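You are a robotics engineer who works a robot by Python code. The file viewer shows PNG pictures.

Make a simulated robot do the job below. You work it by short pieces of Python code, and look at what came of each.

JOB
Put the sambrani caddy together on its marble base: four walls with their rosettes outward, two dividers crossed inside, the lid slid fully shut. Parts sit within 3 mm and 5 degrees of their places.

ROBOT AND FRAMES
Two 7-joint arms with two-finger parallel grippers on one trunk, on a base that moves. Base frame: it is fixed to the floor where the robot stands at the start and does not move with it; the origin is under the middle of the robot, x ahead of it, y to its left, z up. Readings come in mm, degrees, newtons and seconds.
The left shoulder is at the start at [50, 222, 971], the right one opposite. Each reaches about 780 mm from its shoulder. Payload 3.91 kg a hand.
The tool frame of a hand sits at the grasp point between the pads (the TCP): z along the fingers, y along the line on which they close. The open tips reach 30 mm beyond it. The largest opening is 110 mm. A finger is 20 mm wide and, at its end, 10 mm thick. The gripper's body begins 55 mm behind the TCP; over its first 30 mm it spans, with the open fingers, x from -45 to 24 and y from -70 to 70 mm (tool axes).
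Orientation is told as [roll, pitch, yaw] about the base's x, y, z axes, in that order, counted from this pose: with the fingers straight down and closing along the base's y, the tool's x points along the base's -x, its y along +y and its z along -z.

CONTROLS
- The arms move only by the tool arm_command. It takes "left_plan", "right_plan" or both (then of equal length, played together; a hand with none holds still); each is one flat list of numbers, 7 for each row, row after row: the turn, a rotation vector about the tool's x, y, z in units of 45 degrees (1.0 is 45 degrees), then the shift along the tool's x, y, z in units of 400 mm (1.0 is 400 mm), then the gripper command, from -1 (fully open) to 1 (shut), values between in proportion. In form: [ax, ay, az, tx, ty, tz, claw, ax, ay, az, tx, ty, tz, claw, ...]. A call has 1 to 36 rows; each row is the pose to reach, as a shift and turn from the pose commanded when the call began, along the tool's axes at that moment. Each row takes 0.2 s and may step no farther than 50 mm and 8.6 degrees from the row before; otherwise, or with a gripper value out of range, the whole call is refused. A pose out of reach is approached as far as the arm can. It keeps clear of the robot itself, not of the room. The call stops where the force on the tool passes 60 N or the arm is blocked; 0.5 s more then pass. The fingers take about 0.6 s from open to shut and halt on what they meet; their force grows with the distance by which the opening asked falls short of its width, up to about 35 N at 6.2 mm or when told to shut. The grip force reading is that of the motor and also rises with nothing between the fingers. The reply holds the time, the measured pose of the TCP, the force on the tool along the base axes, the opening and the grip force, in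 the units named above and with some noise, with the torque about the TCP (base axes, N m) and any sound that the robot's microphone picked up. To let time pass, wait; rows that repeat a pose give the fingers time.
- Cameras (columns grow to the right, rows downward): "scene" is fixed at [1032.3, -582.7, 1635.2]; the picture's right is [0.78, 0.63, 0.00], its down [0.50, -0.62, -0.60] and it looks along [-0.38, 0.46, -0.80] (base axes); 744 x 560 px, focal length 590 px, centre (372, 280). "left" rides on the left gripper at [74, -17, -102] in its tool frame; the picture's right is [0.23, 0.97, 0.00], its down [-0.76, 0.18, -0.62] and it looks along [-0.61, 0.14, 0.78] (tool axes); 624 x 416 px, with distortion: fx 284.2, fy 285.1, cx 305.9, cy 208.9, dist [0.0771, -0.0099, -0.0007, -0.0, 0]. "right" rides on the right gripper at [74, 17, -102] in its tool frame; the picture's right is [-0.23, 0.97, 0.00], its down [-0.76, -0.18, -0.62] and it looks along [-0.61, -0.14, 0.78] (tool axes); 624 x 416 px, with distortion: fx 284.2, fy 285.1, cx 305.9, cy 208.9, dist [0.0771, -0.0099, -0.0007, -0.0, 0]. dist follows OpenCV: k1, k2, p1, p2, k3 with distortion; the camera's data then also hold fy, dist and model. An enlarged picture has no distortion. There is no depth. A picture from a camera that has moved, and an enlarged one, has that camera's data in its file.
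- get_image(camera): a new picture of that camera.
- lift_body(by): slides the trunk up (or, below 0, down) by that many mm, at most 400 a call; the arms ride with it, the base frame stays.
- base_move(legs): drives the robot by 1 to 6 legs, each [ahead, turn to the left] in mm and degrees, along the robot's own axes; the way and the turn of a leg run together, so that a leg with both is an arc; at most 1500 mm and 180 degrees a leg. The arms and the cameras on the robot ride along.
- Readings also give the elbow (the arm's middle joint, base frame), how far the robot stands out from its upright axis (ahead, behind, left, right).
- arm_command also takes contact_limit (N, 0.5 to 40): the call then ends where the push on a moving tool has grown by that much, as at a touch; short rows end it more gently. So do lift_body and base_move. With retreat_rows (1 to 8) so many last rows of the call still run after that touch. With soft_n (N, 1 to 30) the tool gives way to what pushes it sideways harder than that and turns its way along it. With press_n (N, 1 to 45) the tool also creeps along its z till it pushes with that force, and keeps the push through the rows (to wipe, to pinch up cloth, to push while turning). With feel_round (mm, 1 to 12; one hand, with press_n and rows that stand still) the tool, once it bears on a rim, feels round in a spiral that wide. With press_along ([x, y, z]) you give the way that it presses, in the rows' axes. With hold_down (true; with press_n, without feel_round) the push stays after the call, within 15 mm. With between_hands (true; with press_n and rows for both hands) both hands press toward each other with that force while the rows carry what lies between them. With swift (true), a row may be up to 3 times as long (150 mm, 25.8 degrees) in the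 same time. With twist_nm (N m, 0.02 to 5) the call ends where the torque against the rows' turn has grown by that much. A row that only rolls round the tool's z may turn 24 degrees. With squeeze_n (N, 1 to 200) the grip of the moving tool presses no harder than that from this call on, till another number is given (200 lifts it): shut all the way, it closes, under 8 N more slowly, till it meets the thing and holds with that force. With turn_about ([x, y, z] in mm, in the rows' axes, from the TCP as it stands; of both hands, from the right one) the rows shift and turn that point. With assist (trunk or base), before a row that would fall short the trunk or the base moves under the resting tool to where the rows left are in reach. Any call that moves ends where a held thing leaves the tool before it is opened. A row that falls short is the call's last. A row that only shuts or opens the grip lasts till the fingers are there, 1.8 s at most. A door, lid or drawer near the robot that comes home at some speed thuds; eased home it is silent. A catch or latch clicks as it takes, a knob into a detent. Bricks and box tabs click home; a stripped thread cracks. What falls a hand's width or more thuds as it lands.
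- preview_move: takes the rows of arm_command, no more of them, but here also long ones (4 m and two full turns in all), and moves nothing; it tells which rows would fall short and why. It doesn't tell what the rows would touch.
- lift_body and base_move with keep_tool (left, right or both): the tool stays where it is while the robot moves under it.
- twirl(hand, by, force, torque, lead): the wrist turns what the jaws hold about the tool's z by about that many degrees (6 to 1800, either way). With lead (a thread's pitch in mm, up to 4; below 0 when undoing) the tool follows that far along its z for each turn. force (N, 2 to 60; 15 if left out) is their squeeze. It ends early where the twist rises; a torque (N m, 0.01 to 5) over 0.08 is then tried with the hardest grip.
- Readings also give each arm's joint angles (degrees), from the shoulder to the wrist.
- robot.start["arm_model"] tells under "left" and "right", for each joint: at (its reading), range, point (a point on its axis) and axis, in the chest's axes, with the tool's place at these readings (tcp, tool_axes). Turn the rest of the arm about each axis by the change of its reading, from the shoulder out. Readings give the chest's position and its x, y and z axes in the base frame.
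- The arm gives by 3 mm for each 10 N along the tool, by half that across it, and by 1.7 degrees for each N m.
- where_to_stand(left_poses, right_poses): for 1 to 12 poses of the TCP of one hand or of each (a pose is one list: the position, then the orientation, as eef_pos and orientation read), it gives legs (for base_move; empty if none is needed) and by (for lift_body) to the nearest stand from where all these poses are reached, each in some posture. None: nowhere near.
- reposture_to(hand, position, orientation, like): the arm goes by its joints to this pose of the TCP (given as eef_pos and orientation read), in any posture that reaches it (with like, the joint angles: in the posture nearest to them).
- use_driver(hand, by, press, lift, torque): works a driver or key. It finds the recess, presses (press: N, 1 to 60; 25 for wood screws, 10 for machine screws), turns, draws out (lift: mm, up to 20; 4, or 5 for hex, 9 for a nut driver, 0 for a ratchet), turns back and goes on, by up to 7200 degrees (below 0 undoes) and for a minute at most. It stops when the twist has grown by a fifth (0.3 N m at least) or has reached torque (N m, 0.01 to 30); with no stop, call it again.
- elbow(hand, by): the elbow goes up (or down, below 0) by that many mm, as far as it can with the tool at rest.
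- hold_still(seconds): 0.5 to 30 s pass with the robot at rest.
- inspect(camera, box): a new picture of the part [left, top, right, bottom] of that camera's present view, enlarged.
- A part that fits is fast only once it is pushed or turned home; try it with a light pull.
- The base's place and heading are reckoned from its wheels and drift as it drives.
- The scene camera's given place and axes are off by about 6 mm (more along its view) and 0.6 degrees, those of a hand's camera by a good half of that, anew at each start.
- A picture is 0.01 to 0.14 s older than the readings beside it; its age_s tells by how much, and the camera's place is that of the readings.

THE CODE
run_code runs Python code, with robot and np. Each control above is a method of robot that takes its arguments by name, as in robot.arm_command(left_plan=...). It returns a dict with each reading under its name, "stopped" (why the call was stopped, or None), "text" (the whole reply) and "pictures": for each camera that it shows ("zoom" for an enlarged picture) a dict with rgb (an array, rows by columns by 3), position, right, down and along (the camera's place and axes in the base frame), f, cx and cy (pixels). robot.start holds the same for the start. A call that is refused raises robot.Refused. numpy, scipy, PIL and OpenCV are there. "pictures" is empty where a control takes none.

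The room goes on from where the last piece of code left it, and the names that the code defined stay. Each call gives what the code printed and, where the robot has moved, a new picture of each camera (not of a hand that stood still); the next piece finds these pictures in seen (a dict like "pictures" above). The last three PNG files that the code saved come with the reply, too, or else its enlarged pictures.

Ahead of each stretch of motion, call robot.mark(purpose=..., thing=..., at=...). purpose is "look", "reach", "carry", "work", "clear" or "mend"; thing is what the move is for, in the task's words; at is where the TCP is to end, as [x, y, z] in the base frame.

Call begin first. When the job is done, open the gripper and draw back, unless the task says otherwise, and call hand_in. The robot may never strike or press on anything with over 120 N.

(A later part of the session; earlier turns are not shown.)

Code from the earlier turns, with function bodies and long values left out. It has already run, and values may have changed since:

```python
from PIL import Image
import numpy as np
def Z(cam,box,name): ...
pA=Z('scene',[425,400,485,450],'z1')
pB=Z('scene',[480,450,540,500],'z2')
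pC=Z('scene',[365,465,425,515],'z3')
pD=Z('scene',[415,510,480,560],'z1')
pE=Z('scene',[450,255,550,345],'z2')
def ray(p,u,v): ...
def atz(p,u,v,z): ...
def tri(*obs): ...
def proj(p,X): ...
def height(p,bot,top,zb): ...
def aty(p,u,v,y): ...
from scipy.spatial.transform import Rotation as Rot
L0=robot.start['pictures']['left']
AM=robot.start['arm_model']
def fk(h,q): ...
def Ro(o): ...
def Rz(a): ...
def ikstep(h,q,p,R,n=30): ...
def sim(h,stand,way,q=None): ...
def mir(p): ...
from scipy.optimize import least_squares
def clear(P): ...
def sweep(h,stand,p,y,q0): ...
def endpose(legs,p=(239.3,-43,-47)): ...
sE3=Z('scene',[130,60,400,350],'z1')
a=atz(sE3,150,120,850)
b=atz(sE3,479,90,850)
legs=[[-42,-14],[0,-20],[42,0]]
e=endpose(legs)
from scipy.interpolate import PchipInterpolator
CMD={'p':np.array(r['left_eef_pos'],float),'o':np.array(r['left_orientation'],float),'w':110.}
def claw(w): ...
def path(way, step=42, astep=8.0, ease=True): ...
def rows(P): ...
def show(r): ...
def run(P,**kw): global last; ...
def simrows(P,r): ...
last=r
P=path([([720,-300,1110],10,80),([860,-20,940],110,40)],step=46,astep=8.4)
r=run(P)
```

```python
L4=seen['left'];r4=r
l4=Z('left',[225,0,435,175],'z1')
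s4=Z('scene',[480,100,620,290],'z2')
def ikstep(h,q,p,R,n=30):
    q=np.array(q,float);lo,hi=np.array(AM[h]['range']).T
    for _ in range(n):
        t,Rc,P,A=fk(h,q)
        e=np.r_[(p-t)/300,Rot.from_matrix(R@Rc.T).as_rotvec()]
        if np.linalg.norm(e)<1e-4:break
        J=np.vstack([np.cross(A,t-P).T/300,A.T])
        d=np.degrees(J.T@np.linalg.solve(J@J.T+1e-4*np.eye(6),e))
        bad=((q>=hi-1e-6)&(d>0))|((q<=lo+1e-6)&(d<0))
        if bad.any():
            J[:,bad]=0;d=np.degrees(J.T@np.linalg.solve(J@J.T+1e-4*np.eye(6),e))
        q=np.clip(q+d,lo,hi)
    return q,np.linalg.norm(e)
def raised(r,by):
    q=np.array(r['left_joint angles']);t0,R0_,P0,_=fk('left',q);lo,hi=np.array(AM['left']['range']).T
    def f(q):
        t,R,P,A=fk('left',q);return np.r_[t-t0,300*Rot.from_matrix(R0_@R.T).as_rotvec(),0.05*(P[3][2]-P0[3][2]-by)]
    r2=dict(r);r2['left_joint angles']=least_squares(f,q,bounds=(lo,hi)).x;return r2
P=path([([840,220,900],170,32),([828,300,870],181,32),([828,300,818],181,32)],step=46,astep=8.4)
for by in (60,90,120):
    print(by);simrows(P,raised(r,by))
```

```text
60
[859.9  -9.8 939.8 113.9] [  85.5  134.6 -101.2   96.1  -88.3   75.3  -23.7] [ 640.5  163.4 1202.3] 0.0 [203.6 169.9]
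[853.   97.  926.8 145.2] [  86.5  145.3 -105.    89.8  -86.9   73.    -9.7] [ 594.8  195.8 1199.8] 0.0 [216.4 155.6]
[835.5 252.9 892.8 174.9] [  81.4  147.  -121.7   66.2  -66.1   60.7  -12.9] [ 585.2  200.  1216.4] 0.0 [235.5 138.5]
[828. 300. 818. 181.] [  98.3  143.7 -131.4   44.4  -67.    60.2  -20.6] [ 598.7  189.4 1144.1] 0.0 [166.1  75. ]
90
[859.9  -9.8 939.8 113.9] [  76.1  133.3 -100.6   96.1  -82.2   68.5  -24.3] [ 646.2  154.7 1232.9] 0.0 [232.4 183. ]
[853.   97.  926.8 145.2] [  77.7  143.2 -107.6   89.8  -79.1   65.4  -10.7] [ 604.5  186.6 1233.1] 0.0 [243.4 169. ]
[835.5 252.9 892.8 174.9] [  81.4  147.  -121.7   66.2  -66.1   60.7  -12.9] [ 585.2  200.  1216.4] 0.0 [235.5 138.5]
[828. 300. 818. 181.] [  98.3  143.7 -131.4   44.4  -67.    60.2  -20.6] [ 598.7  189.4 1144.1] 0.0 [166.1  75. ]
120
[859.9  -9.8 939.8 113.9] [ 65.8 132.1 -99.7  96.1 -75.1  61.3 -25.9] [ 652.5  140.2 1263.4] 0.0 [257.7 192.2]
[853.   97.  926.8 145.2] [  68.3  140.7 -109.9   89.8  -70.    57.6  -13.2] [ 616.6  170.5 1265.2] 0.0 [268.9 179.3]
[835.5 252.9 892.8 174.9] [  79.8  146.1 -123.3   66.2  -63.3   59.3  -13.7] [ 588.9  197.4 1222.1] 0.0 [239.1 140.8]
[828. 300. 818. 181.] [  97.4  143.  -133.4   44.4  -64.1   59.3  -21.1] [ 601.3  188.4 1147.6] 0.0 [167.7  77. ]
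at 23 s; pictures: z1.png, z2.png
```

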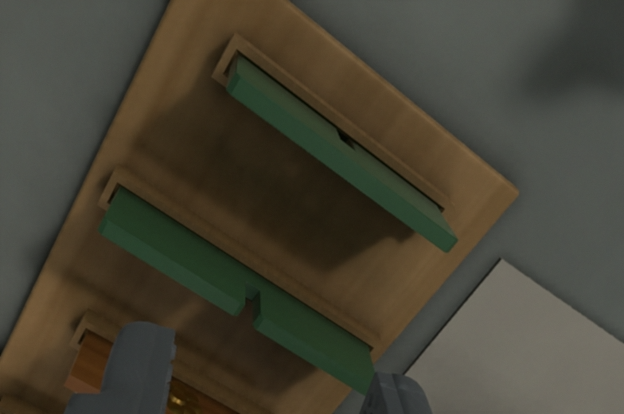

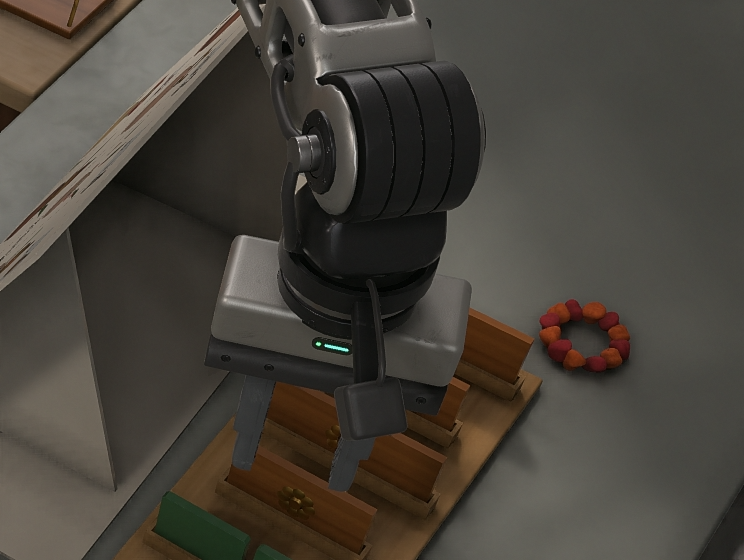

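```python
print('rack corner',tri((pE,27,349),(l4,517,193)))
print('divS top',tri((pE,466,421),(l4,233,88)),tri((pE,172,248),(l4,456,242)))
print('divL top',tri((pE,627,300),(l4,106,224)))
print('card foot',tri((pE,26,270),(l4,502,259)))
robot.mark(purpose='reach',thing='first long wall',at=[828,300,818])
r=robot.elbow(hand='left',by=100);show(r)
if r['left_elbow'][2]>1200:
    P=path([([842,200,905],165,32),([828,298,868],181,32)],step=46,astep=8.4)
    print(robot.preview_move(left_plan=rows(P))['text'])
    r=run(P)
```

```text
rack corner (array([783.9, -72.1, 794.2]), [8.4, 8.4])
divS top (array([893. , -57.4, 860.2]), [0.3, 0.3]) (array([812.3, -55.6, 848.7]), [8.8, 8.8])
divL top (array([907.3, -23.1, 888.7]), [4.2, 4.2])
card foot (array([769.9, -52. , 793.8]), [10.0, 10.0])
{'t': 24.1, 'left_eef_pos': [861.1, -19.7, 940.1], 'left_orientation': [-0.2, -0.2, 109.9], 'left_ft_force': [-0.8, -0.8, -0.1], 'left_moment': [0.0, 0.01, 0.03], 'left_gripper_width': 38.9, 'left_grip_force': 0.0, 'left_joint angles': [74.5, 131.8, -99.9, 96.2, -81.6, 67.7, -26.8], 'left_elbow': [651.3, 147.9, 1236.4], 'chest position': [219.3, -46.7, 1191.2], 'stopped': None}
  > stops so far: 2
every row is in reach
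{'t': 26.4, 'left_eef_pos': [827.2, 297.9, 867.7], 'left_orientation': [0.4, 0.0, -179.1], 'left_ft_force': [0.6, -0.7, 0.2], 'left_moment': [-0.02, 0.0, 0.02], 'left_gripper_width': 32.8, 'left_grip_force': 0.0, 'left_joint angles': [84.4, 143.2, -133.6, 53.1, -53.3, 57.7, -20.7], 'left_elbow': [599.3, 195.3, 1203.2], 'chest position': [218.7, -47.3, 1191.9], 'stopped': None}
  > left joints allow a turn about the tool's z of: [150.0, -200.0]
  > stops so far: 2
at 26 s; pictures: scene, left
```

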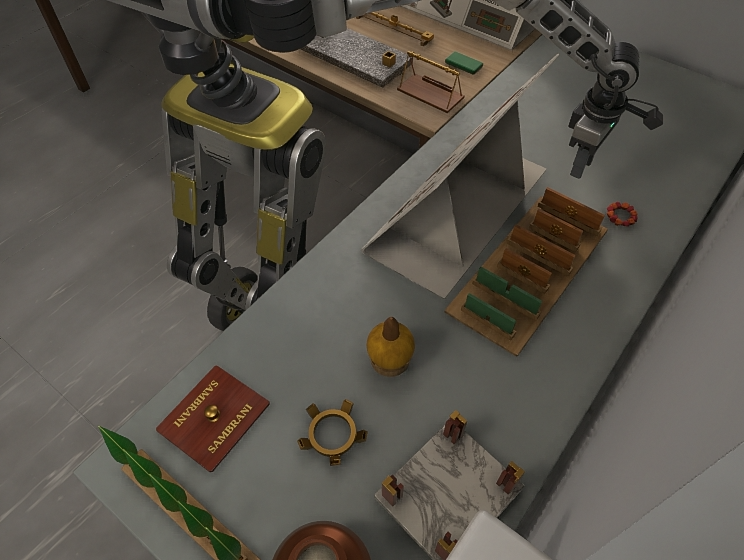

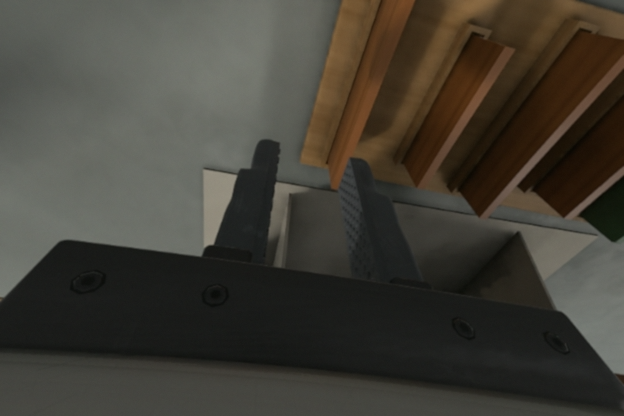

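```python
L5=seen['left'];r5=r
l5a=Z('left',[240,110,390,210],'z1')
l5b=Z('left',[385,10,624,225],'z2')
s5=Z('scene',[540,140,630,240],'z3')
for k in('position','right','down','along'):print(k,L5[k]*1000 if k!='position' else L5[k],l5a[k]*1000 if k!='position' else l5a[k])
```

```text
position [900.4 316.9 968.7] [900.4 316.9 968.7]
right [ 241.8 -970.3    6.2] [ 241.8 -970.3    6.2]
down [-758.7 -185.1  624.5] [-758.7 -185.1  624.5]
along [-604.9 -155.7 -780.9] [-604.9 -155.7 -780.9]
at 26 s; pictures: z1.png, z2.png, z3.png
```

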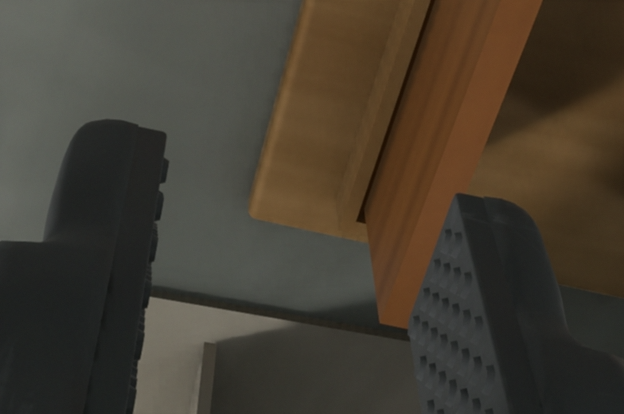

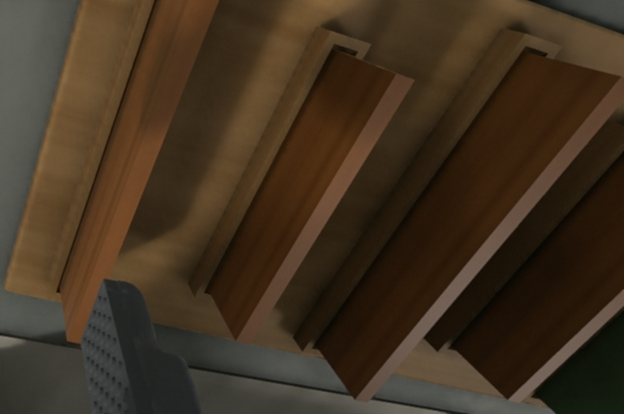

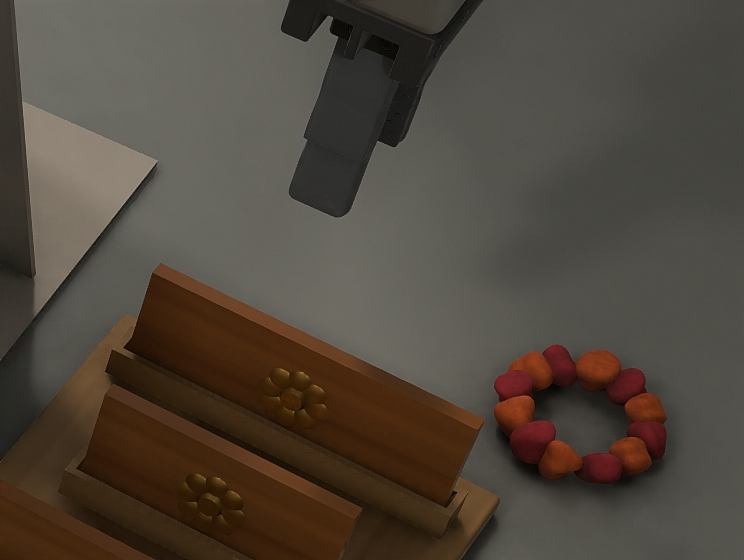

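```python
def totool(p,r):
    R=Ro(r['left_orientation']);t=np.array(r['left_eef_pos']);q=dict(p)
    q['position']=R.T@(p['position']-t)
    for k in('right','down','along'):q[k]=R.T@p[k]
    return q
t5=totool(l5a,r5);print(t5['position'],t5['right']*1000,t5['down']*1000,t5['along']*1000)
print('pad corners',atz(t5,166,132,30),atz(t5,456,194,30),atz(t5,408,330,30),'bump',atz(t5,168,162,30))
t2=totool(L0,robot.start);print('open',atz(t2,195,124,30),atz(t2,423,172,30),atz(t2,196,160,30),atz(t2,407,200,30))
for z in (792,796,800,804):
    print(z)
    for n,a,b in [('wS2',(396,73),(236,340)),('wS2 -y',(414,79),(250,343)),('wL1',(621,75),(355,399))]:
        A=atz(l5b,*a,z);B=atz(l5b,*b,z);d=A-B
        print(n,A,B,(A+B)/2,np.linalg.norm(d).round(1),np.degrees(np.arctan2(d[1],d[0])).round(2))
    print('wL2',atz(l5b,67,341,z),atz(l5b,190,0,z),atz(l5b,218,0,z),atz(l5b,110,275,z),atz(l5a,379,322,z),'wS1',atz(l5b,510,401,z))
    print('divS',atz(l4,229,92,z),atz(l4,448,252,z))
print('rack',atz(l4,517,193,748),atz(l5a,250,215,748),'card foot',atz(l4,502,259,740),atz(L5,203,169,740))
print('scene: rack',atz(pE,27,349,748),atz(s5,125,314,748),'card foot',atz(pE,26,270,740),atz(s5,157,161,740))
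```

```text
[  73.5  -17.1 -101.1] [226.5 974.    0.6] [-761.5  177.5 -623.3] [-607.3  140.7  781.9]
pad corners [  9.8 -15.6  30. ] [ 9.7 20.6 30. ] [-11.1  20.8  30. ] bump [  5.9 -14.7  30. ]
open [  8.9 -55.4  30. ] [ 9.7 61.8 30. ] [-10.5 -55.3  30. ] [-9.3 62.  30. ]
792
wS2 [895.4 205.7 792. ] [802.7 206.3 792. ] [849.1 206.  792. ] 92.7 -0.36
wS2 -y [895.3 199.8 792. ] [802.7 200.5 792. ] [849.  200.1 792. ] 92.6 -0.4
wL1 [910.2 144.1 792. ] [787.7 144.9 792. ] [848.9 144.5 792. ] 122.5 -0.36
wL2 [787.1 268.  792. ] [897.2 268.7 792. ] [898.9 261.6 792. ] [817.2 261.7 792. ] [787.4 268.2 792. ] wS1 [801.9  81.9 792. ]
divS [889.4 -46.2 792. ] [797.7 -46.3 792. ]
796
wS2 [895.5 208.2 796. ] [804.9 208.8 796. ] [850.2 208.5 796. ] 90.6 -0.36
wS2 -y [895.4 202.5 796. ] [804.9 203.1 796. ] [850.2 202.8 796. ] 90.5 -0.4
wL1 [909.9 148.  796. ] [790.2 148.8 796. ] [850.1 148.4 796. ] 119.7 -0.36
wL2 [789.7 269.1 796. ] [897.3 269.8 796. ] [899.  262.9 796. ] [819.1 263.  796. ] [790.  269.3 796. ] wS1 [804.1  87.2 796. ]
divS [889.6 -46.8 796. ] [799.4 -46.9 796. ]
800
wS2 [895.6 210.7 800. ] [807.1 211.3 800. ] [851.4 211.  800. ] 88.5 -0.36
wS2 -y [895.5 205.1 800. ] [807.2 205.7 800. ] [851.3 205.4 800. ] 88.4 -0.4
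wL1 [909.7 151.9 800. ] [792.8 152.7 800. ] [851.2 152.3 800. ] 116.9 -0.36
wL2 [792.3 270.3 800. ] [897.3 270.9 800. ] [899.  264.1 800. ] [820.9 264.2 800. ] [792.5 270.4 800. ] wS1 [806.3  92.6 800. ]
divS [889.8 -47.4 800. ] [801.  -47.5 800. ]
804
wS2 [895.7 213.3 804. ] [809.4 213.8 804. ] [852.5 213.5 804. ] 86.4 -0.36
wS2 -y [895.7 207.8 804. ] [809.4 208.4 804. ] [852.5 208.1 804. ] 86.3 -0.4
wL1 [909.5 155.8 804. ] [795.3 156.6 804. ] [852.4 156.2 804. ] 114.2 -0.36
wL2 [794.8 271.4 804. ] [897.4 271.9 804. ] [899.  265.4 804. ] [822.8 265.5 804. ] [795.1 271.5 804. ] wS1 [808.6  97.9 804. ]
divS [890. -48. 804.] [802.7 -48.1 804. ]
rack [772.5 -72.3 748. ] [778.9 290.5 748. ] card foot [754.2 -49.1 740. ] [746.1 374.  740. ]
scene: rack [761.3 -40.  748. ] [752.5 326.4 748. ] card foot [742.5 -12.1 740. ] [718. 417. 740.]
at 26 s; pictures: none, as the robot has not moved
```

```python
np.set_printoptions(precision=2,suppress=True)
def loc(X,c=(949.9,-300.0),a=-7.13): return (Rz(-a)@(X-np.r_[c,0]))[:2]
for n,p,pts in [('A',pA,[(397,299),(430,328),(400,361),(364,329),(273,242),(323,290),(350,262),(302,213),(437,262),(470,290)]),
 ('B',pB,[(308,219),(346,252),(316,286),(279,252),(363,331),(421,383),(390,301),(383,210),(351,174)]),
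 ('C',pC,[(437,200),(470,236),(436,271),(401,236),(342,104),(394,157),(363,191),(366,273)]),
 ('D',pD,[(379,237),(417,277),(382,315),(343,276),(464,324),(432,360),(346,356)])]:
    print(n,*[loc(atz(p,*q,803)) for q in pts])
for z in (812,813,814):
  print('caps',z,*[loc(atz(pA,*q,z)) for q in [(381,110),(428,152),(359,219),(312,180)]],*[loc(atz(pB,*q,z)) for q in [(488,196),(539,241),(471,316),(420,270)]],*[loc(atz(pC,*q,z)) for q in [(304,117),(349,163),(271,240),(225,195)]])
for z in (809,810,811):
  print('rails',z,*[loc(atz(pA,*q,z)) for q in [(509,233),(476,267)]],*[loc(atz(pB,*q,z)) for q in [(391,121),(361,153),(429,342),(441,354)]],*[loc(atz(pC,*q,z)) for q in [(389,301),(355,335)]],*[loc(atz(pD,*q,z)) for q in [(301,314),(266,352)]])
print('marble',loc(atz(pC,140,340,755)),loc(atz(pB,533,402,755)))
# rosette on the wall's face
A=atz(s5,154,273,795);print(A)
for q in [(154,273),(479,429),(292,399),(292,367),(262,392),(328,408),(445,505)]:print(q,aty(s5,*q,A[1]+1))
A=atz(pE,243,84,795)
for q in [(243,84),(233,90),(416,176),(424,182),(406,228),(427,241),(441,196),(447,194),(627,300),(227,160)]:print(q,aty(pE,*q,A[1]+1.4))
A=atz(pE,172,248,795)
for q in [(172,248),(291,373),(311,385),(286,402)]:print(q,aty(pE,*q,A[1]+1))
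```

```text
A [-47.32  63.03] [-41.62  63.13] [-41.35  56.81] [-47.58  56.73] [-64.07  57.14] [-54.96  56.89] [-55.08  62.43] [-64.12  63.01] [-47.06  70.78] [-41.43  70.96]
B [41.36 62.84] [47.33 62.98] [47.4  56.85] [41.45 56.88] [55.03 56.64] [64.1  56.73] [55.04 62.08] [47.23 70.61] [41.53 71.34]
C [-47.35 -56.56] [-41.37 -56.78] [-41.29 -62.91] [-47.33 -62.98] [-64.09 -56.62] [-54.85 -56.63] [-54.55 -62.45] [-47.15 -69.36]
D [ 41.39 -56.72] [ 47.53 -56.83] [ 47.48 -63.01] [ 41.36 -63.09] [ 54.88 -56.76] [ 54.91 -62.5 ] [ 47.58 -69.49]
caps 812 [-64.6   77.95] [-56.3   77.94] [-56.38  64.21] [-64.35  63.84] [56.03 77.85] [63.96 77.9 ] [63.84 64.26] [55.89 64.26] [-64.27 -63.5 ] [-56.34 -63.5 ] [-56.32 -77.13] [-64.19 -77.37]
caps 813 [-64.37  77.53] [-56.08  77.52] [-56.17  63.8 ] [-64.13  63.43] [56.1  77.43] [64.02 77.48] [63.91 63.86] [55.97 63.85] [-64.05 -63.75] [-56.13 -63.75] [-56.11 -77.37] [-63.97 -77.6 ]
caps 814 [-64.15  77.11] [-55.87  77.1 ] [-55.96  63.39] [-63.91  63.03] [56.17 77.  ] [64.08 77.06] [63.97 63.45] [56.04 63.44] [-63.83 -64.  ] [-55.92 -64.  ] [-55.9 -77.6] [-63.75 -77.83]
rails 809 [-41.94  78.28] [-41.84  71.51] [41.34 77.93] [41.27 71.92] [62.02 59.13] [63.98 59.02] [-41.6  -71.18] [-41.61 -77.11] [ 41.31 -71.3 ] [ 41.28 -77.38]
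rails 810 [-41.74  77.86] [-41.65  71.09] [41.43 77.51] [41.36 71.51] [62.09 58.73] [64.04 58.62] [-41.41 -71.42] [-41.41 -77.34] [ 41.4  -71.54] [ 41.37 -77.61]
rails 811 [-41.55  77.43] [-41.46  70.68] [41.52 77.09] [41.45 71.09] [62.16 58.33] [64.11 58.22] [-41.22 -71.66] [-41.22 -77.57] [ 41.49 -71.78] [ 41.46 -77.85]
marble [-70.98 -85.2 ] [72.84 84.27]
[765.25 302.95 795.  ]
(154, 273) [764.95 303.95 794.05]
(479, 429) [890.21 303.95 797.02]
(292, 399) [827.04 303.95 769.91]
(292, 367) [822.95 303.95 783.62]
(262, 392) [816.16 303.95 766.31]
(328, 408) [840.02 303.95 773.91]
(445, 505) [890.53 303.95 757.93]
(243, 84) [770.94  48.07 793.13]
(233, 90) [768.34  48.07 788.17]
(416, 176) [828.36  48.07 797.07]
(424, 182) [831.1   48.07 796.54]
(406, 228) [830.08  48.07 773.23]
(427, 241) [837.15  48.07 773.01]
(441, 196) [837.03  48.07 794.92]
(447, 194) [838.5   48.07 797.15]
(627, 300) [896.09  48.07 796.99]
(227, 160) [771.58  48.07 756.68]
(172, 248) [787.37 -14.14 793.52]
(291, 373) [830.78 -14.14 771.26]
(311, 385) [837.36 -14.14 771.42]
(286, 402) [831.7  -14.14 757.16]
at 26 s; pictures: none, as the robot has not moved
```

```python
robot.mark(purpose='reach',thing='first long wall',at=[855.5,266.4,806])
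P=path([([854,267.5,835],179.8,26),([855.5,266.4,806],179.7,22)],step=25)
pv=robot.preview_move(left_plan=rows(P))['text'];print(pv);simrows(P,r)
if 'every row' in pv:
    r=run(P);r6=r
    l6=Z('left',[230,0,400,210],'z1')
    s6=Z('scene',[540,160,620,240],'z2')
    s6b=Z('scene',[490,10,660,180],'z3')
```

```text
every row is in reach
[834.26 290.54 864.29 180.72] [  84.81  141.65 -133.87   52.35  -53.5    57.64  -19.77] [ 606.04  188.07 1198.37] 0.0 [210.62 120.82]
[855.5 266.4 806.  179.7] [  98.33  135.64 -141.93   41.89  -56.06   56.25  -20.39] [ 630.49  166.41 1146.7 ] 0.0 [153.99  85.7 ]
{'t': 27.9, 'left_eef_pos': [854.5, 265.2, 805.4], 'left_orientation': [-0.2, 0.3, 179.8], 'left_ft_force': [0.1, 0.6, -0.3], 'left_moment': [-0.01, -0.01, 0.0], 'left_gripper_width': 23.2, 'left_grip_force': 0.0, 'left_joint angles': [97.5, 135.9, -142.1, 43.6, -56.1, 55.1, -19.3], 'left_elbow': [628.5, 171.8, 1151.1], 'chest position': [218.7, -47.4, 1191.8], 'stopped': None}
  > left joints allow a turn about the tool's z of: [150.0, -190.0]
  > stops so far: 2
at 28 s; pictures: scene, left, z1.png, z2.png, z3.png
```

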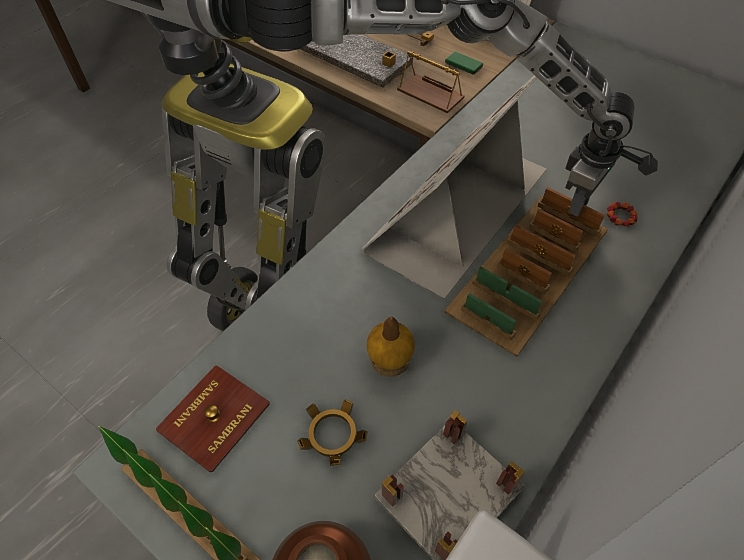

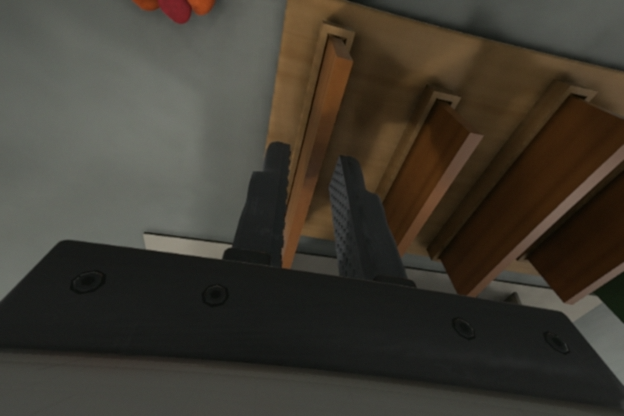

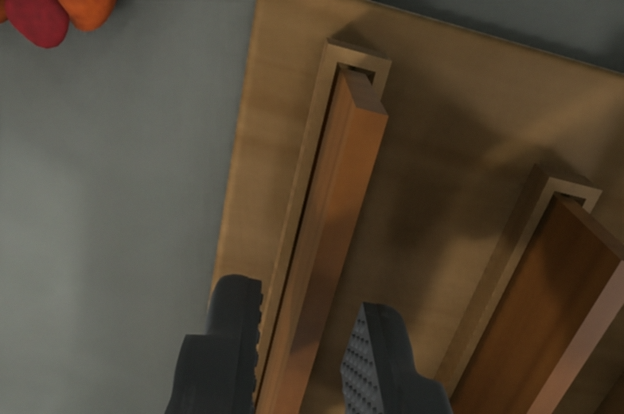

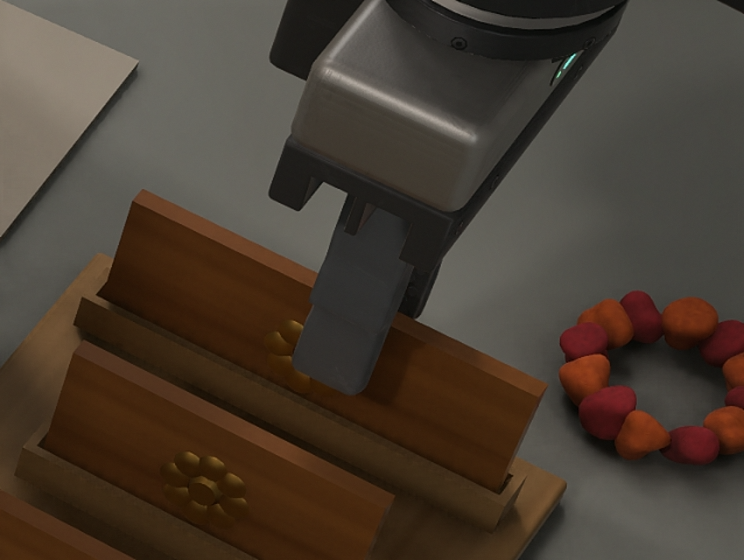

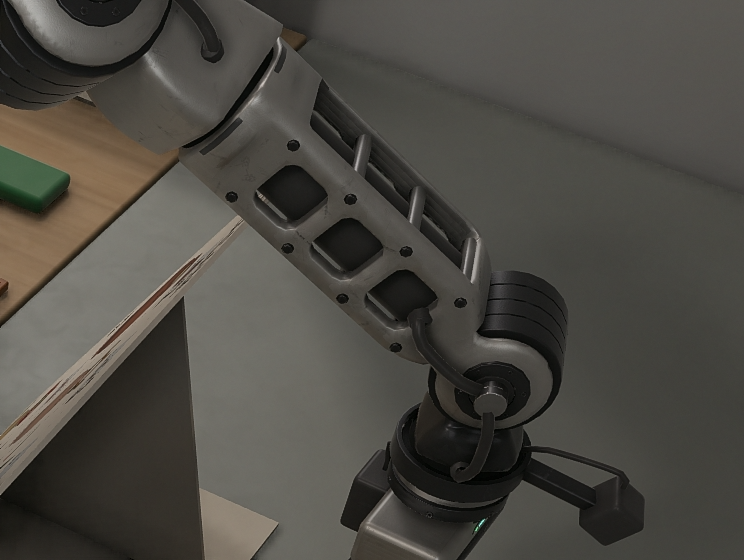

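```python
from scipy.ndimage import map_coordinates,gaussian_filter
from PIL import ImageDraw
Ts=[totool(p,q) for p,q in((L0,robot.start),(L4,r4),(L5,r5),(l6,r6))]
CT={k:np.mean([t[k] for t in Ts],0) for k in('position','right','down','along')}
M=np.stack([CT['right'],CT['down'],CT['along']]);U,_,V=np.linalg.svd(M);M=U@V
CT['right'],CT['down'],CT['along']=M;print(CT['position'],M*1000)
def tl(p):
    q=dict(p);q.update(CT);return q
def box_samples(boxes,ds=1.0,trim=0.8):
    P=[];D=[]
    for lo,hi in boxes:
        lo=np.array(lo,float);hi=np.array(hi,float)
        for ax in range(3):
            o=[i for i in range(3) if i!=ax];L=hi[ax]-lo[ax]
            if L<2.5:continue
            t=np.linspace(lo[ax]+trim,hi[ax]-trim,max(3,min(30,int(L/ds))))
            for a in(lo,hi):
                for b in(lo,hi):
                    X=np.zeros((len(t),3));X[:,ax]=t;X[:,o[0]]=a[o[0]];X[:,o[1]]=b[o[1]]
                    d=np.zeros(3);d[ax]=1
                    # drop flush joins: count filled quadrants
                    fill=[]
                    for s0,s1 in((1,1),(1,-1),(-1,-1),(-1,1)):
                        Y=X.copy();Y[:,o[0]]+=.15*s0;Y[:,o[1]]+=.15*s1
                        fill.append(np.any([np.all((Y>np.array(l))&(Y<np.array(h)),1) for l,h in boxes],0))
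                    fill=np.array(fill);n=fill.sum(0)
                    keep=(n==1)|(n==3)
                    P.append(X[keep]);D.append(np.tile(d,(keep.sum(),1)))
    return np.vstack(P),np.vstack(D)
def occluded(X,c,boxes,sh=0.08):
    occ=np.zeros(len(X),bool);d=c-X
    with np.errstate(divide='ignore',invalid='ignore'):
        for lo,hi in boxes:
            t0=(np.array(lo)+sh-X)/d;t1=(np.array(hi)-sh-X)/d
            tn=np.minimum(t0,t1).max(1);tf=np.maximum(t0,t1).min(1)
            occ|=(tn<tf)&(tf>0)&(tn<1)
    return occ
def Tm(p,R):
    T=np.eye(4);T[:3,:3]=R;T[:3,3]=p;return T
def ap(T,X): return np.asarray(X,float)@T[:3,:3].T+T[:3,3]
inv=np.linalg.inv
def dT(x): return Tm(x[:3],Rot.from_rotvec(np.radians(x[3:6])).as_matrix())
def pr(T): return np.r_[T[:3,3],Rot.from_matrix(T[:3,:3]).as_euler('xyz',degrees=True)]
def grip_boxes(w,c=(1.8,2.1,-4.5)):
    h=w/2;B=[([-12,h-.5,-5],[12,h+14,32]),([-12,-h-14,-5],[12,-h+.5,32]),([-13,h-.5,-60],[13,h+18,9]),([-13,-h-18,-60],[13,-h+.5,9]),([-48,-75,-90],[27,75,-48])]
    return [(np.array(l)+c,np.array(u)+c) for l,u in B]
def fit(pics,boxes,T,prior=(50,50,50,5,5,5),occ=(),search=(10,6,3,2.5),name=None,thr=1.2,extra=(),quiet=False,samp=None):
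    X,D=samp if samp is not None else box_samples(boxes)
    T0=T.copy();x=np.zeros(6);prior=np.array(prior,float)
    ims=[gaussian_filter(np.sqrt(p['rgb'].astype(float))*16,(0.8,0.8,0)) for p in pics]
    for s in search:
        T=T0@dT(x);obs=[]
        for p,im in zip(pics,ims):
            W=ap(T,X);ok=~occluded(X,ap(inv(T),p['position']),list(boxes)+list(extra))
            for To,Bo in occ: ok&=~occluded(ap(inv(To),W),ap(inv(To),p['position']),Bo)
            ok&=((W-p['position'])@p['along'])>20
            u=proj(p,W);t=proj(p,ap(T,X+D*.3))-u;tn=np.linalg.norm(t,axis=1)
            dist=np.linalg.norm(W-p['position'],axis=1)
            ok&=(tn>0.08*.3*p['f']/dist)
            H,Wd=im.shape[:2];ok&=(u[:,0]>3)&(u[:,0]<Wd-4)&(u[:,1]>3)&(u[:,1]<H-4)
            i=np.where(ok)[0]
            if len(i)==0: obs.append(None);continue
            n=np.stack([-t[i,1],t[i,0]],1)/tn[i,None];k=np.arange(-s-.5,s+.51,.25)
            Q=u[i,None]+k[None,:,None]*n[:,None]-0.5
            v=np.stack([map_coordinates(im[...,c],[Q[...,1],Q[...,0]],order=1,mode='nearest') for c in range(3)],-1)
            g=np.linalg.norm(v[:,4:]-v[:,:-4],axis=2);kk=k[2:-2]
            j=(g*np.exp(-.5*(kk/(s*.9))**2)).argmax(1);gm=g[np.arange(len(i)),j]
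            good=(gm>thr)&(j>0)&(j<len(kk)-1)
            obs.append((i[good],n[good],(u[i]+kk[j,None]*n)[good],i))
        def res(x):
            T=T0@dT(x);o=[((proj(p,ap(T,X[b[0]]))-b[2])*b[1]).sum(1) for p,b in zip(pics,obs) if b is not None and len(b[0])]
            e=np.concatenate(o);c=max(.6,s/4);e=np.sign(e)*c*np.sqrt(np.log1p((e/c)**2))
            return np.r_[e,3*x/prior]
        sol=least_squares(res,x);x=sol.x
    T=T0@dT(x);e=sol.fun[:-6]
    if not quiet:print('fit n',len(e),'med px %.2f'%np.median(abs(e)),'delta',x,'sd',np.sqrt(np.diag(inv(sol.jac.T@sol.jac)))*3)
    if name:
        tiles=[]
        for p,b in zip(pics,obs):
            im=Image.fromarray((255*(p['rgb']/255.)**.65).astype(np.uint8));d=ImageDraw.Draw(im)
            if b is not None:
                for q in proj(p,ap(T,X[b[3]]))-.5: d.point([round(q[0]),round(q[1])],fill=(0,255,255))
            tiles.append(im)
        nc=min(2,len(tiles));w=max(t.width for t in tiles);h=max(t.height for t in tiles)
        o=Image.new('RGB',(w*nc,h*((len(tiles)+nc-1)//nc)))
        for k,t in enumerate(tiles):o.paste(t,(w*(k%nc),h*(k//nc)))
        o.save(name+'.png')
    return T
def wall(L,H=48,t=6): return [([-L/2,-t/2,-H],[L/2,t/2,0])]   # origin: middle of the top face
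def holder(L): return [([-L/2-5,-8,-60],[L/2+5,8,-33])]
def Ttool(r): return Tm(r['left_eef_pos'],Ro(r['left_orientation']))
def zoom(box,cam='left'): return robot.inspect(camera=cam,box=[int(v) for v in box])['pictures']['zoom']
l6b=zoom([350,70,624,320])
Tt=Ttool(r6)
for n,L,p,pics in(('wL2',124.4,[848.3,264.3,790],[l6]),('wS2',93.4,[848.4,201.8,790],[l6,l6b]),('wL1',124.4,[848.4,139.5,790],[l6b])):
    Tw=fit([tl(q) for q in pics],wall(L),inv(Tt)@Tm(p,Rz(-.3)),prior=(5,5,.5,1,.3,2),occ=[(np.eye(4),grip_boxes(23))],extra=holder(L),name='f'+n)
    print(n,pr(Tw),pr(Tt@Tw))
t6=tl(l6);print(atz(t6,261,281,25.5),atz(t6,362,302,25.5))
print('tri wS2',tri((l5b,396,73),(seen['left'],471,133)),tri((l5b,355,399),(seen['left'],461,296)))
```

```text
[  73.84  -17.11 -101.58] [[ 227.12  973.87    0.75]
 [-760.7   177.89 -624.25]
 [-608.07  141.21  781.22]]
fit n 81 med px 0.35 delta [-1.81 -1.22  0.05  0.03 -0.02  0.17] sd [0.2  0.27 0.5  0.62 0.29 0.34]
wL2 [ -8.09   2.19  15.3  179.83  -0.28  -0.07] [846.49 263.09 790.05   0.03  -0.02  -0.13]
fit n 146 med px 0.24 delta [-1.9  -2.02  0.07 -0.34 -0.05  0.13] sd [0.22 0.42 0.5  0.8  0.27 0.48]
wS2 [ -7.87  65.49  15.06 179.46  -0.25  -0.03] [846.49 199.79 790.07  -0.34  -0.05  -0.17]
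fit n 66 med px 0.30 delta [-2.19 -2.67  0.05 -0.17 -0.01 -0.26] sd [0.22 0.7  0.5  0.98 0.29 0.68]
wL1 [ -7.94 128.44  14.86 179.62  -0.28   0.36] [846.2  136.84 790.05  -0.17  -0.01  -0.56]
[ 11.68 -10.66  25.5 ] [11.82 14.27 25.5 ]
tri wS2 (array([895.72, 208.55, 798.47]), [1.0, 1.0]) (array([783.79, 138.61, 785.97]), [0.3, 0.3])
at 28 s; pictures: fwL2.png, fwS2.png, fwL1.png
```

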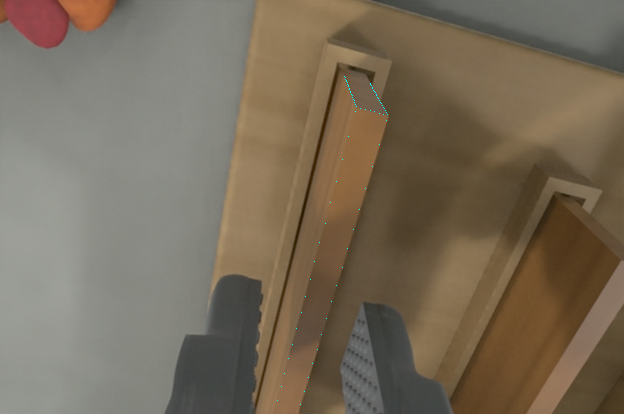

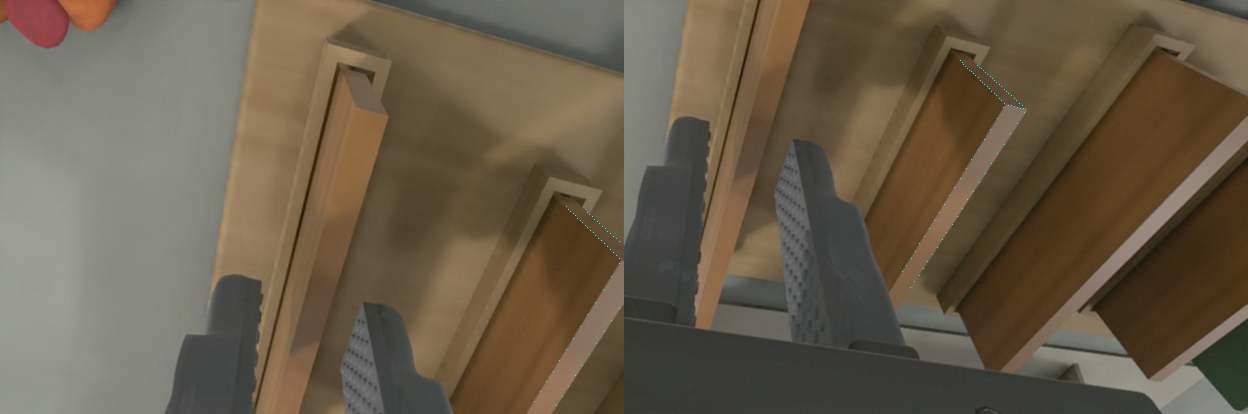

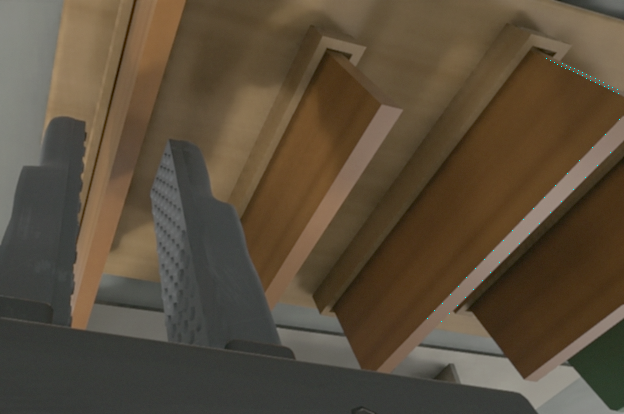

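```python
def still(w,n=1,d=(0,0,0)): return np.tile(np.r_[CMD['p']+np.array(d),CMD['o'],w],(n,1))
r=run(still(0,2,(0,-.3,0)));r7=r
l7=zoom([250,0,400,150])
Tw=fit([tl(l7)],wall(124.4),Tm([-8.1,2,15.3],np.diag([1.,-1,-1])),prior=(5,5,.5,1,.3,2),occ=[(np.eye(4),grip_boxes(6))],extra=holder(124.4),name='z1');print(pr(Tw))
s7=Z('scene',[540,160,620,240],'z2')
```

```text
{'t': 28.6, 'left_eef_pos': [854.8, 265.2, 806.9], 'left_orientation': [-0.2, 0.3, 179.8], 'left_ft_force': [0.3, 0.3, 0.1], 'left_moment': [-0.02, -0.02, 0.0], 'left_gripper_width': 4.8, 'left_grip_force': 34.9, 'left_joint angles': [97.2, 135.9, -141.9, 43.8, -56.0, 55.1, -19.2], 'left_elbow': [628.7, 172.2, 1148.6], 'chest position': [218.7, -47.4, 1191.8], 'stopped': None}
  > left joints allow a turn about the tool's z of: [150.0, -190.0]
  > stops so far: 2
fit n 66 med px 0.39 delta [ 0.07 -0.58  0.06 -0.04 -0.04  0.46] sd [0.17 0.51 0.5  0.53 0.28 0.54]
[ -8.03   2.58  15.24 179.96   0.04  -0.46]
at 29 s; pictures: scene, left, z1.png, z2.png
```

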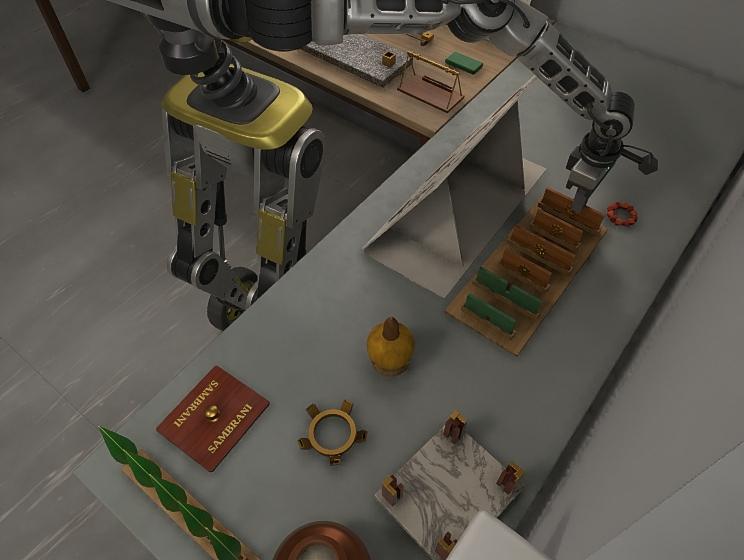

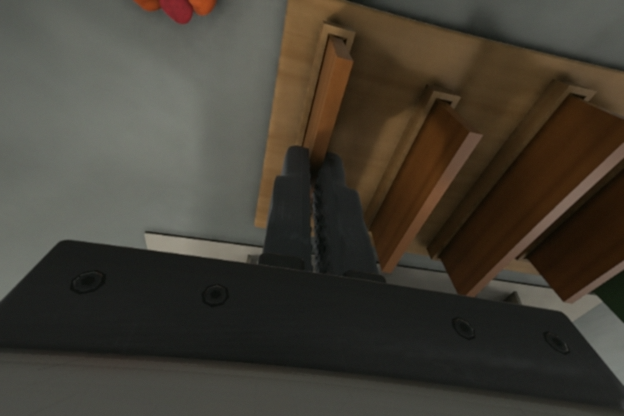

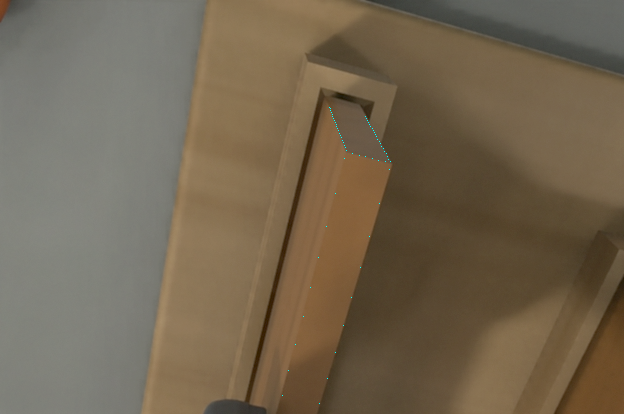

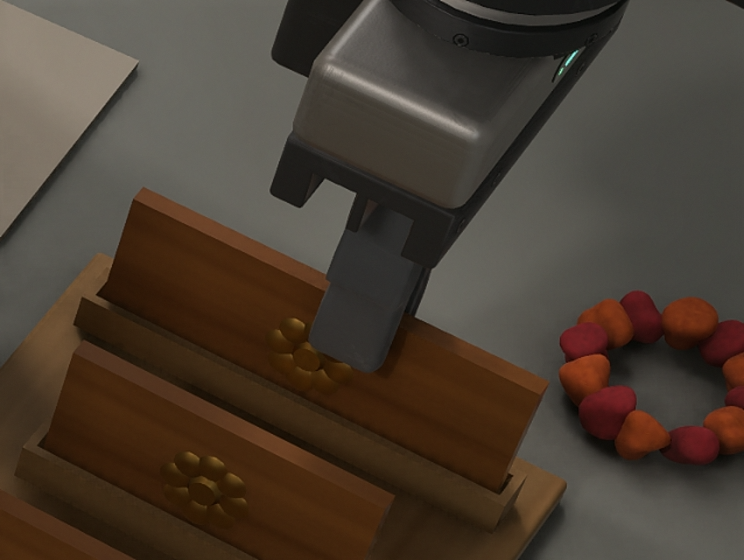

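```python
robot.mark(purpose='carry',thing='first long wall',at=[902,-342,813])
p0=CMD['p'].copy()
way=[(p0+[0,0,22],179.7,0),(p0+[0,-1,62],179,0),([880,130,900],150,0),([902,-250,898],90,0),([902,-342,884],81.4,0)]
P=path(way,step=40)
P2=path(way+[([902,-342,813],81.4,0)],step=45)
pv=robot.preview_move(left_plan=rows(P2))['text'];print(pv);simrows(P2,r)
if 'every row' in pv:
    r=run(P);r8=r
```

```text
every row is in reach
[855.5  266.1  827.54 179.7 ] [  92.62  136.41 -138.91   46.46  -54.78   56.39  -18.95] [ 627.43  171.85 1167.31] 0.0 [174.19 102.55]
[876.04 159.77 898.85 155.84] [  69.84  135.15 -121.42   72.67  -56.83   53.67  -20.61] [ 636.94  157.84 1250.61] 0.0 [251.07 172.94]
[891.88  -6.54 899.79 125.39] [  61.22  122.84 -106.11   84.3   -66.15   52.93  -22.18] [ 684.    103.91 1256.9 ] 0.0 [246.26 187.17]
[ 900.95 -178.62  898.77   98.82] [ 59.49 102.47 -89.33  77.93 -76.46  63.13 -27.53] [ 731.77   18.5  1214.73] 0.0 [206.57 189.19]
[ 902.   -342.    877.63   81.4 ] [ 64.62  72.46 -81.08  49.49 -85.62  73.47 -41.4 ] [ 735.48 -120.34 1148.09] 0.0 [170.61 173.03]
[ 902.  -342.   813.    81.4] [ 57.42  64.82 -81.81  38.01 -80.91  66.19 -46.93] [ 722.34 -146.54 1116.37] 0.0 [161.54 163.2 ]
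{'t': 32.3, 'left_eef_pos': [899.7, -249.6, 899.0], 'left_orientation': [0.2, 0.0, 89.9], 'left_ft_force': [-0.3, 0.0, 0.7], 'left_moment': [0.0, 0.02, -0.01], 'left_gripper_width': 0.1, 'left_grip_force': 27.0, 'left_joint angles': [65.2, 91.2, -87.5, 70.0, -81.3, 69.5, -31.5], 'left_elbow': [741.1, -29.3, 1185.8], 'chest position': [218.8, -45.9, 1191.9], 'stopped': 'stopped in row 17 (left hand): the held thing left the tool; the commanded pose is now the measured one'}
  > left joints allow a turn about the tool's z of: [140.0, -200.0]
  > stops so far: 2
  > stopped in row 17 (left hand): the held thing left the tool; the commanded pose is now the measured one
at 32 s; pictures: scene, left
```

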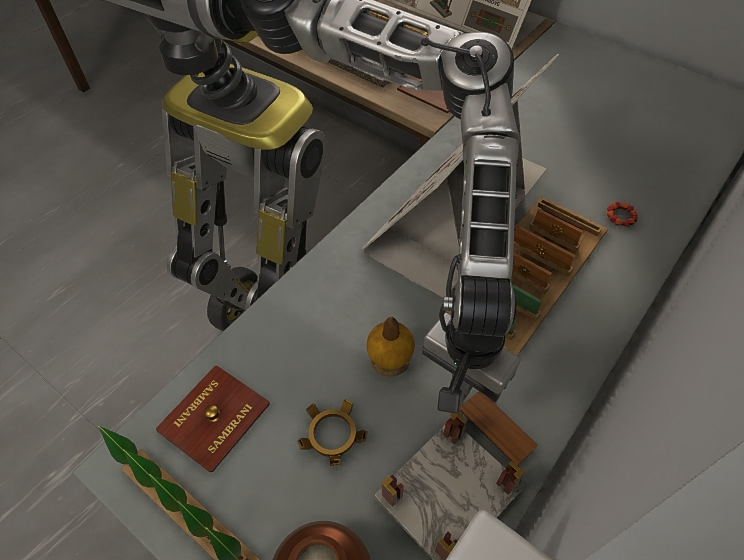

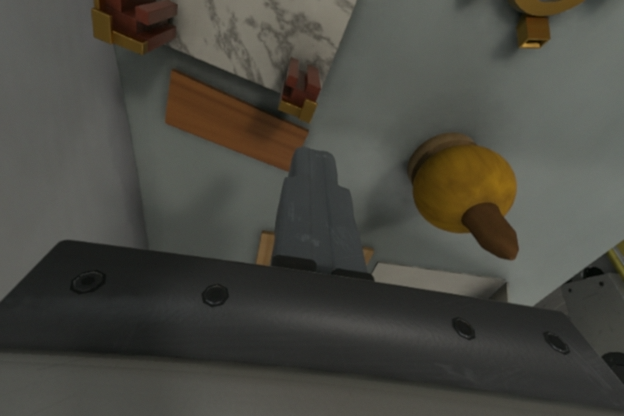

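```python
print(r['text'])
L8=seen['left']
s8=Z('scene',[430,380,560,500],'z1')
l8=Z('left',[80,0,370,190],'z2')
s8b=Z('scene',[480,180,620,300],'z3')
```

```text
t: 32.3
left_eef_pos: [899.7, -249.6, 899.0]
left_orientation: [0.2, 0.0, 89.9]
left_ft_force: [-0.3, 0.0, 0.7]
left_moment: [0.0, 0.02, -0.01]
left_gripper_width: 0.1
left_grip_force: 27.0
left_joint angles: [65.2, 91.2, -87.5, 70.0, -81.3, 69.5, -31.5]
left_elbow: [741.1, -29.3, 1185.8]
right_eef_pos: [69.3, -419.4, 1214.2]
right_orientation: [0.0, -0.2, -81.4]
right_ft_force: [-0.1, -0.2, -0.4]
right_moment: [-0.01, -0.01, 0.03]
right_gripper_width: 110.2
right_grip_force: 0.1
right_joint angles: [112.1, 50.1, -73.4, 110.6, -62.6, 114.9, -111.1]
right_elbow: [-180.2, -346.9, 1274.6]
left joints allow a turn about the tool's z of: [140.0, -200.0]
trunk travel left (down, up): [-434.0, 49.0]
robot x, y, heading: [218.8, -44.8, -81.9]
stands out: [406.0, 293.0, 702.0, 505.0]
chest position: [218.8, -45.9, 1191.9]
chest axes: [[0.1496, -0.9887, 0.0004], [0.9887, 0.1496, 0.0], [-0.0001, 0.0004, 1.0]]
stops so far: 2
stopped in row 17 (left hand): the held thing left the tool; the commanded pose is now the measured one
at 32 s; pictures: z1.png, z2.png, z3.png
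```

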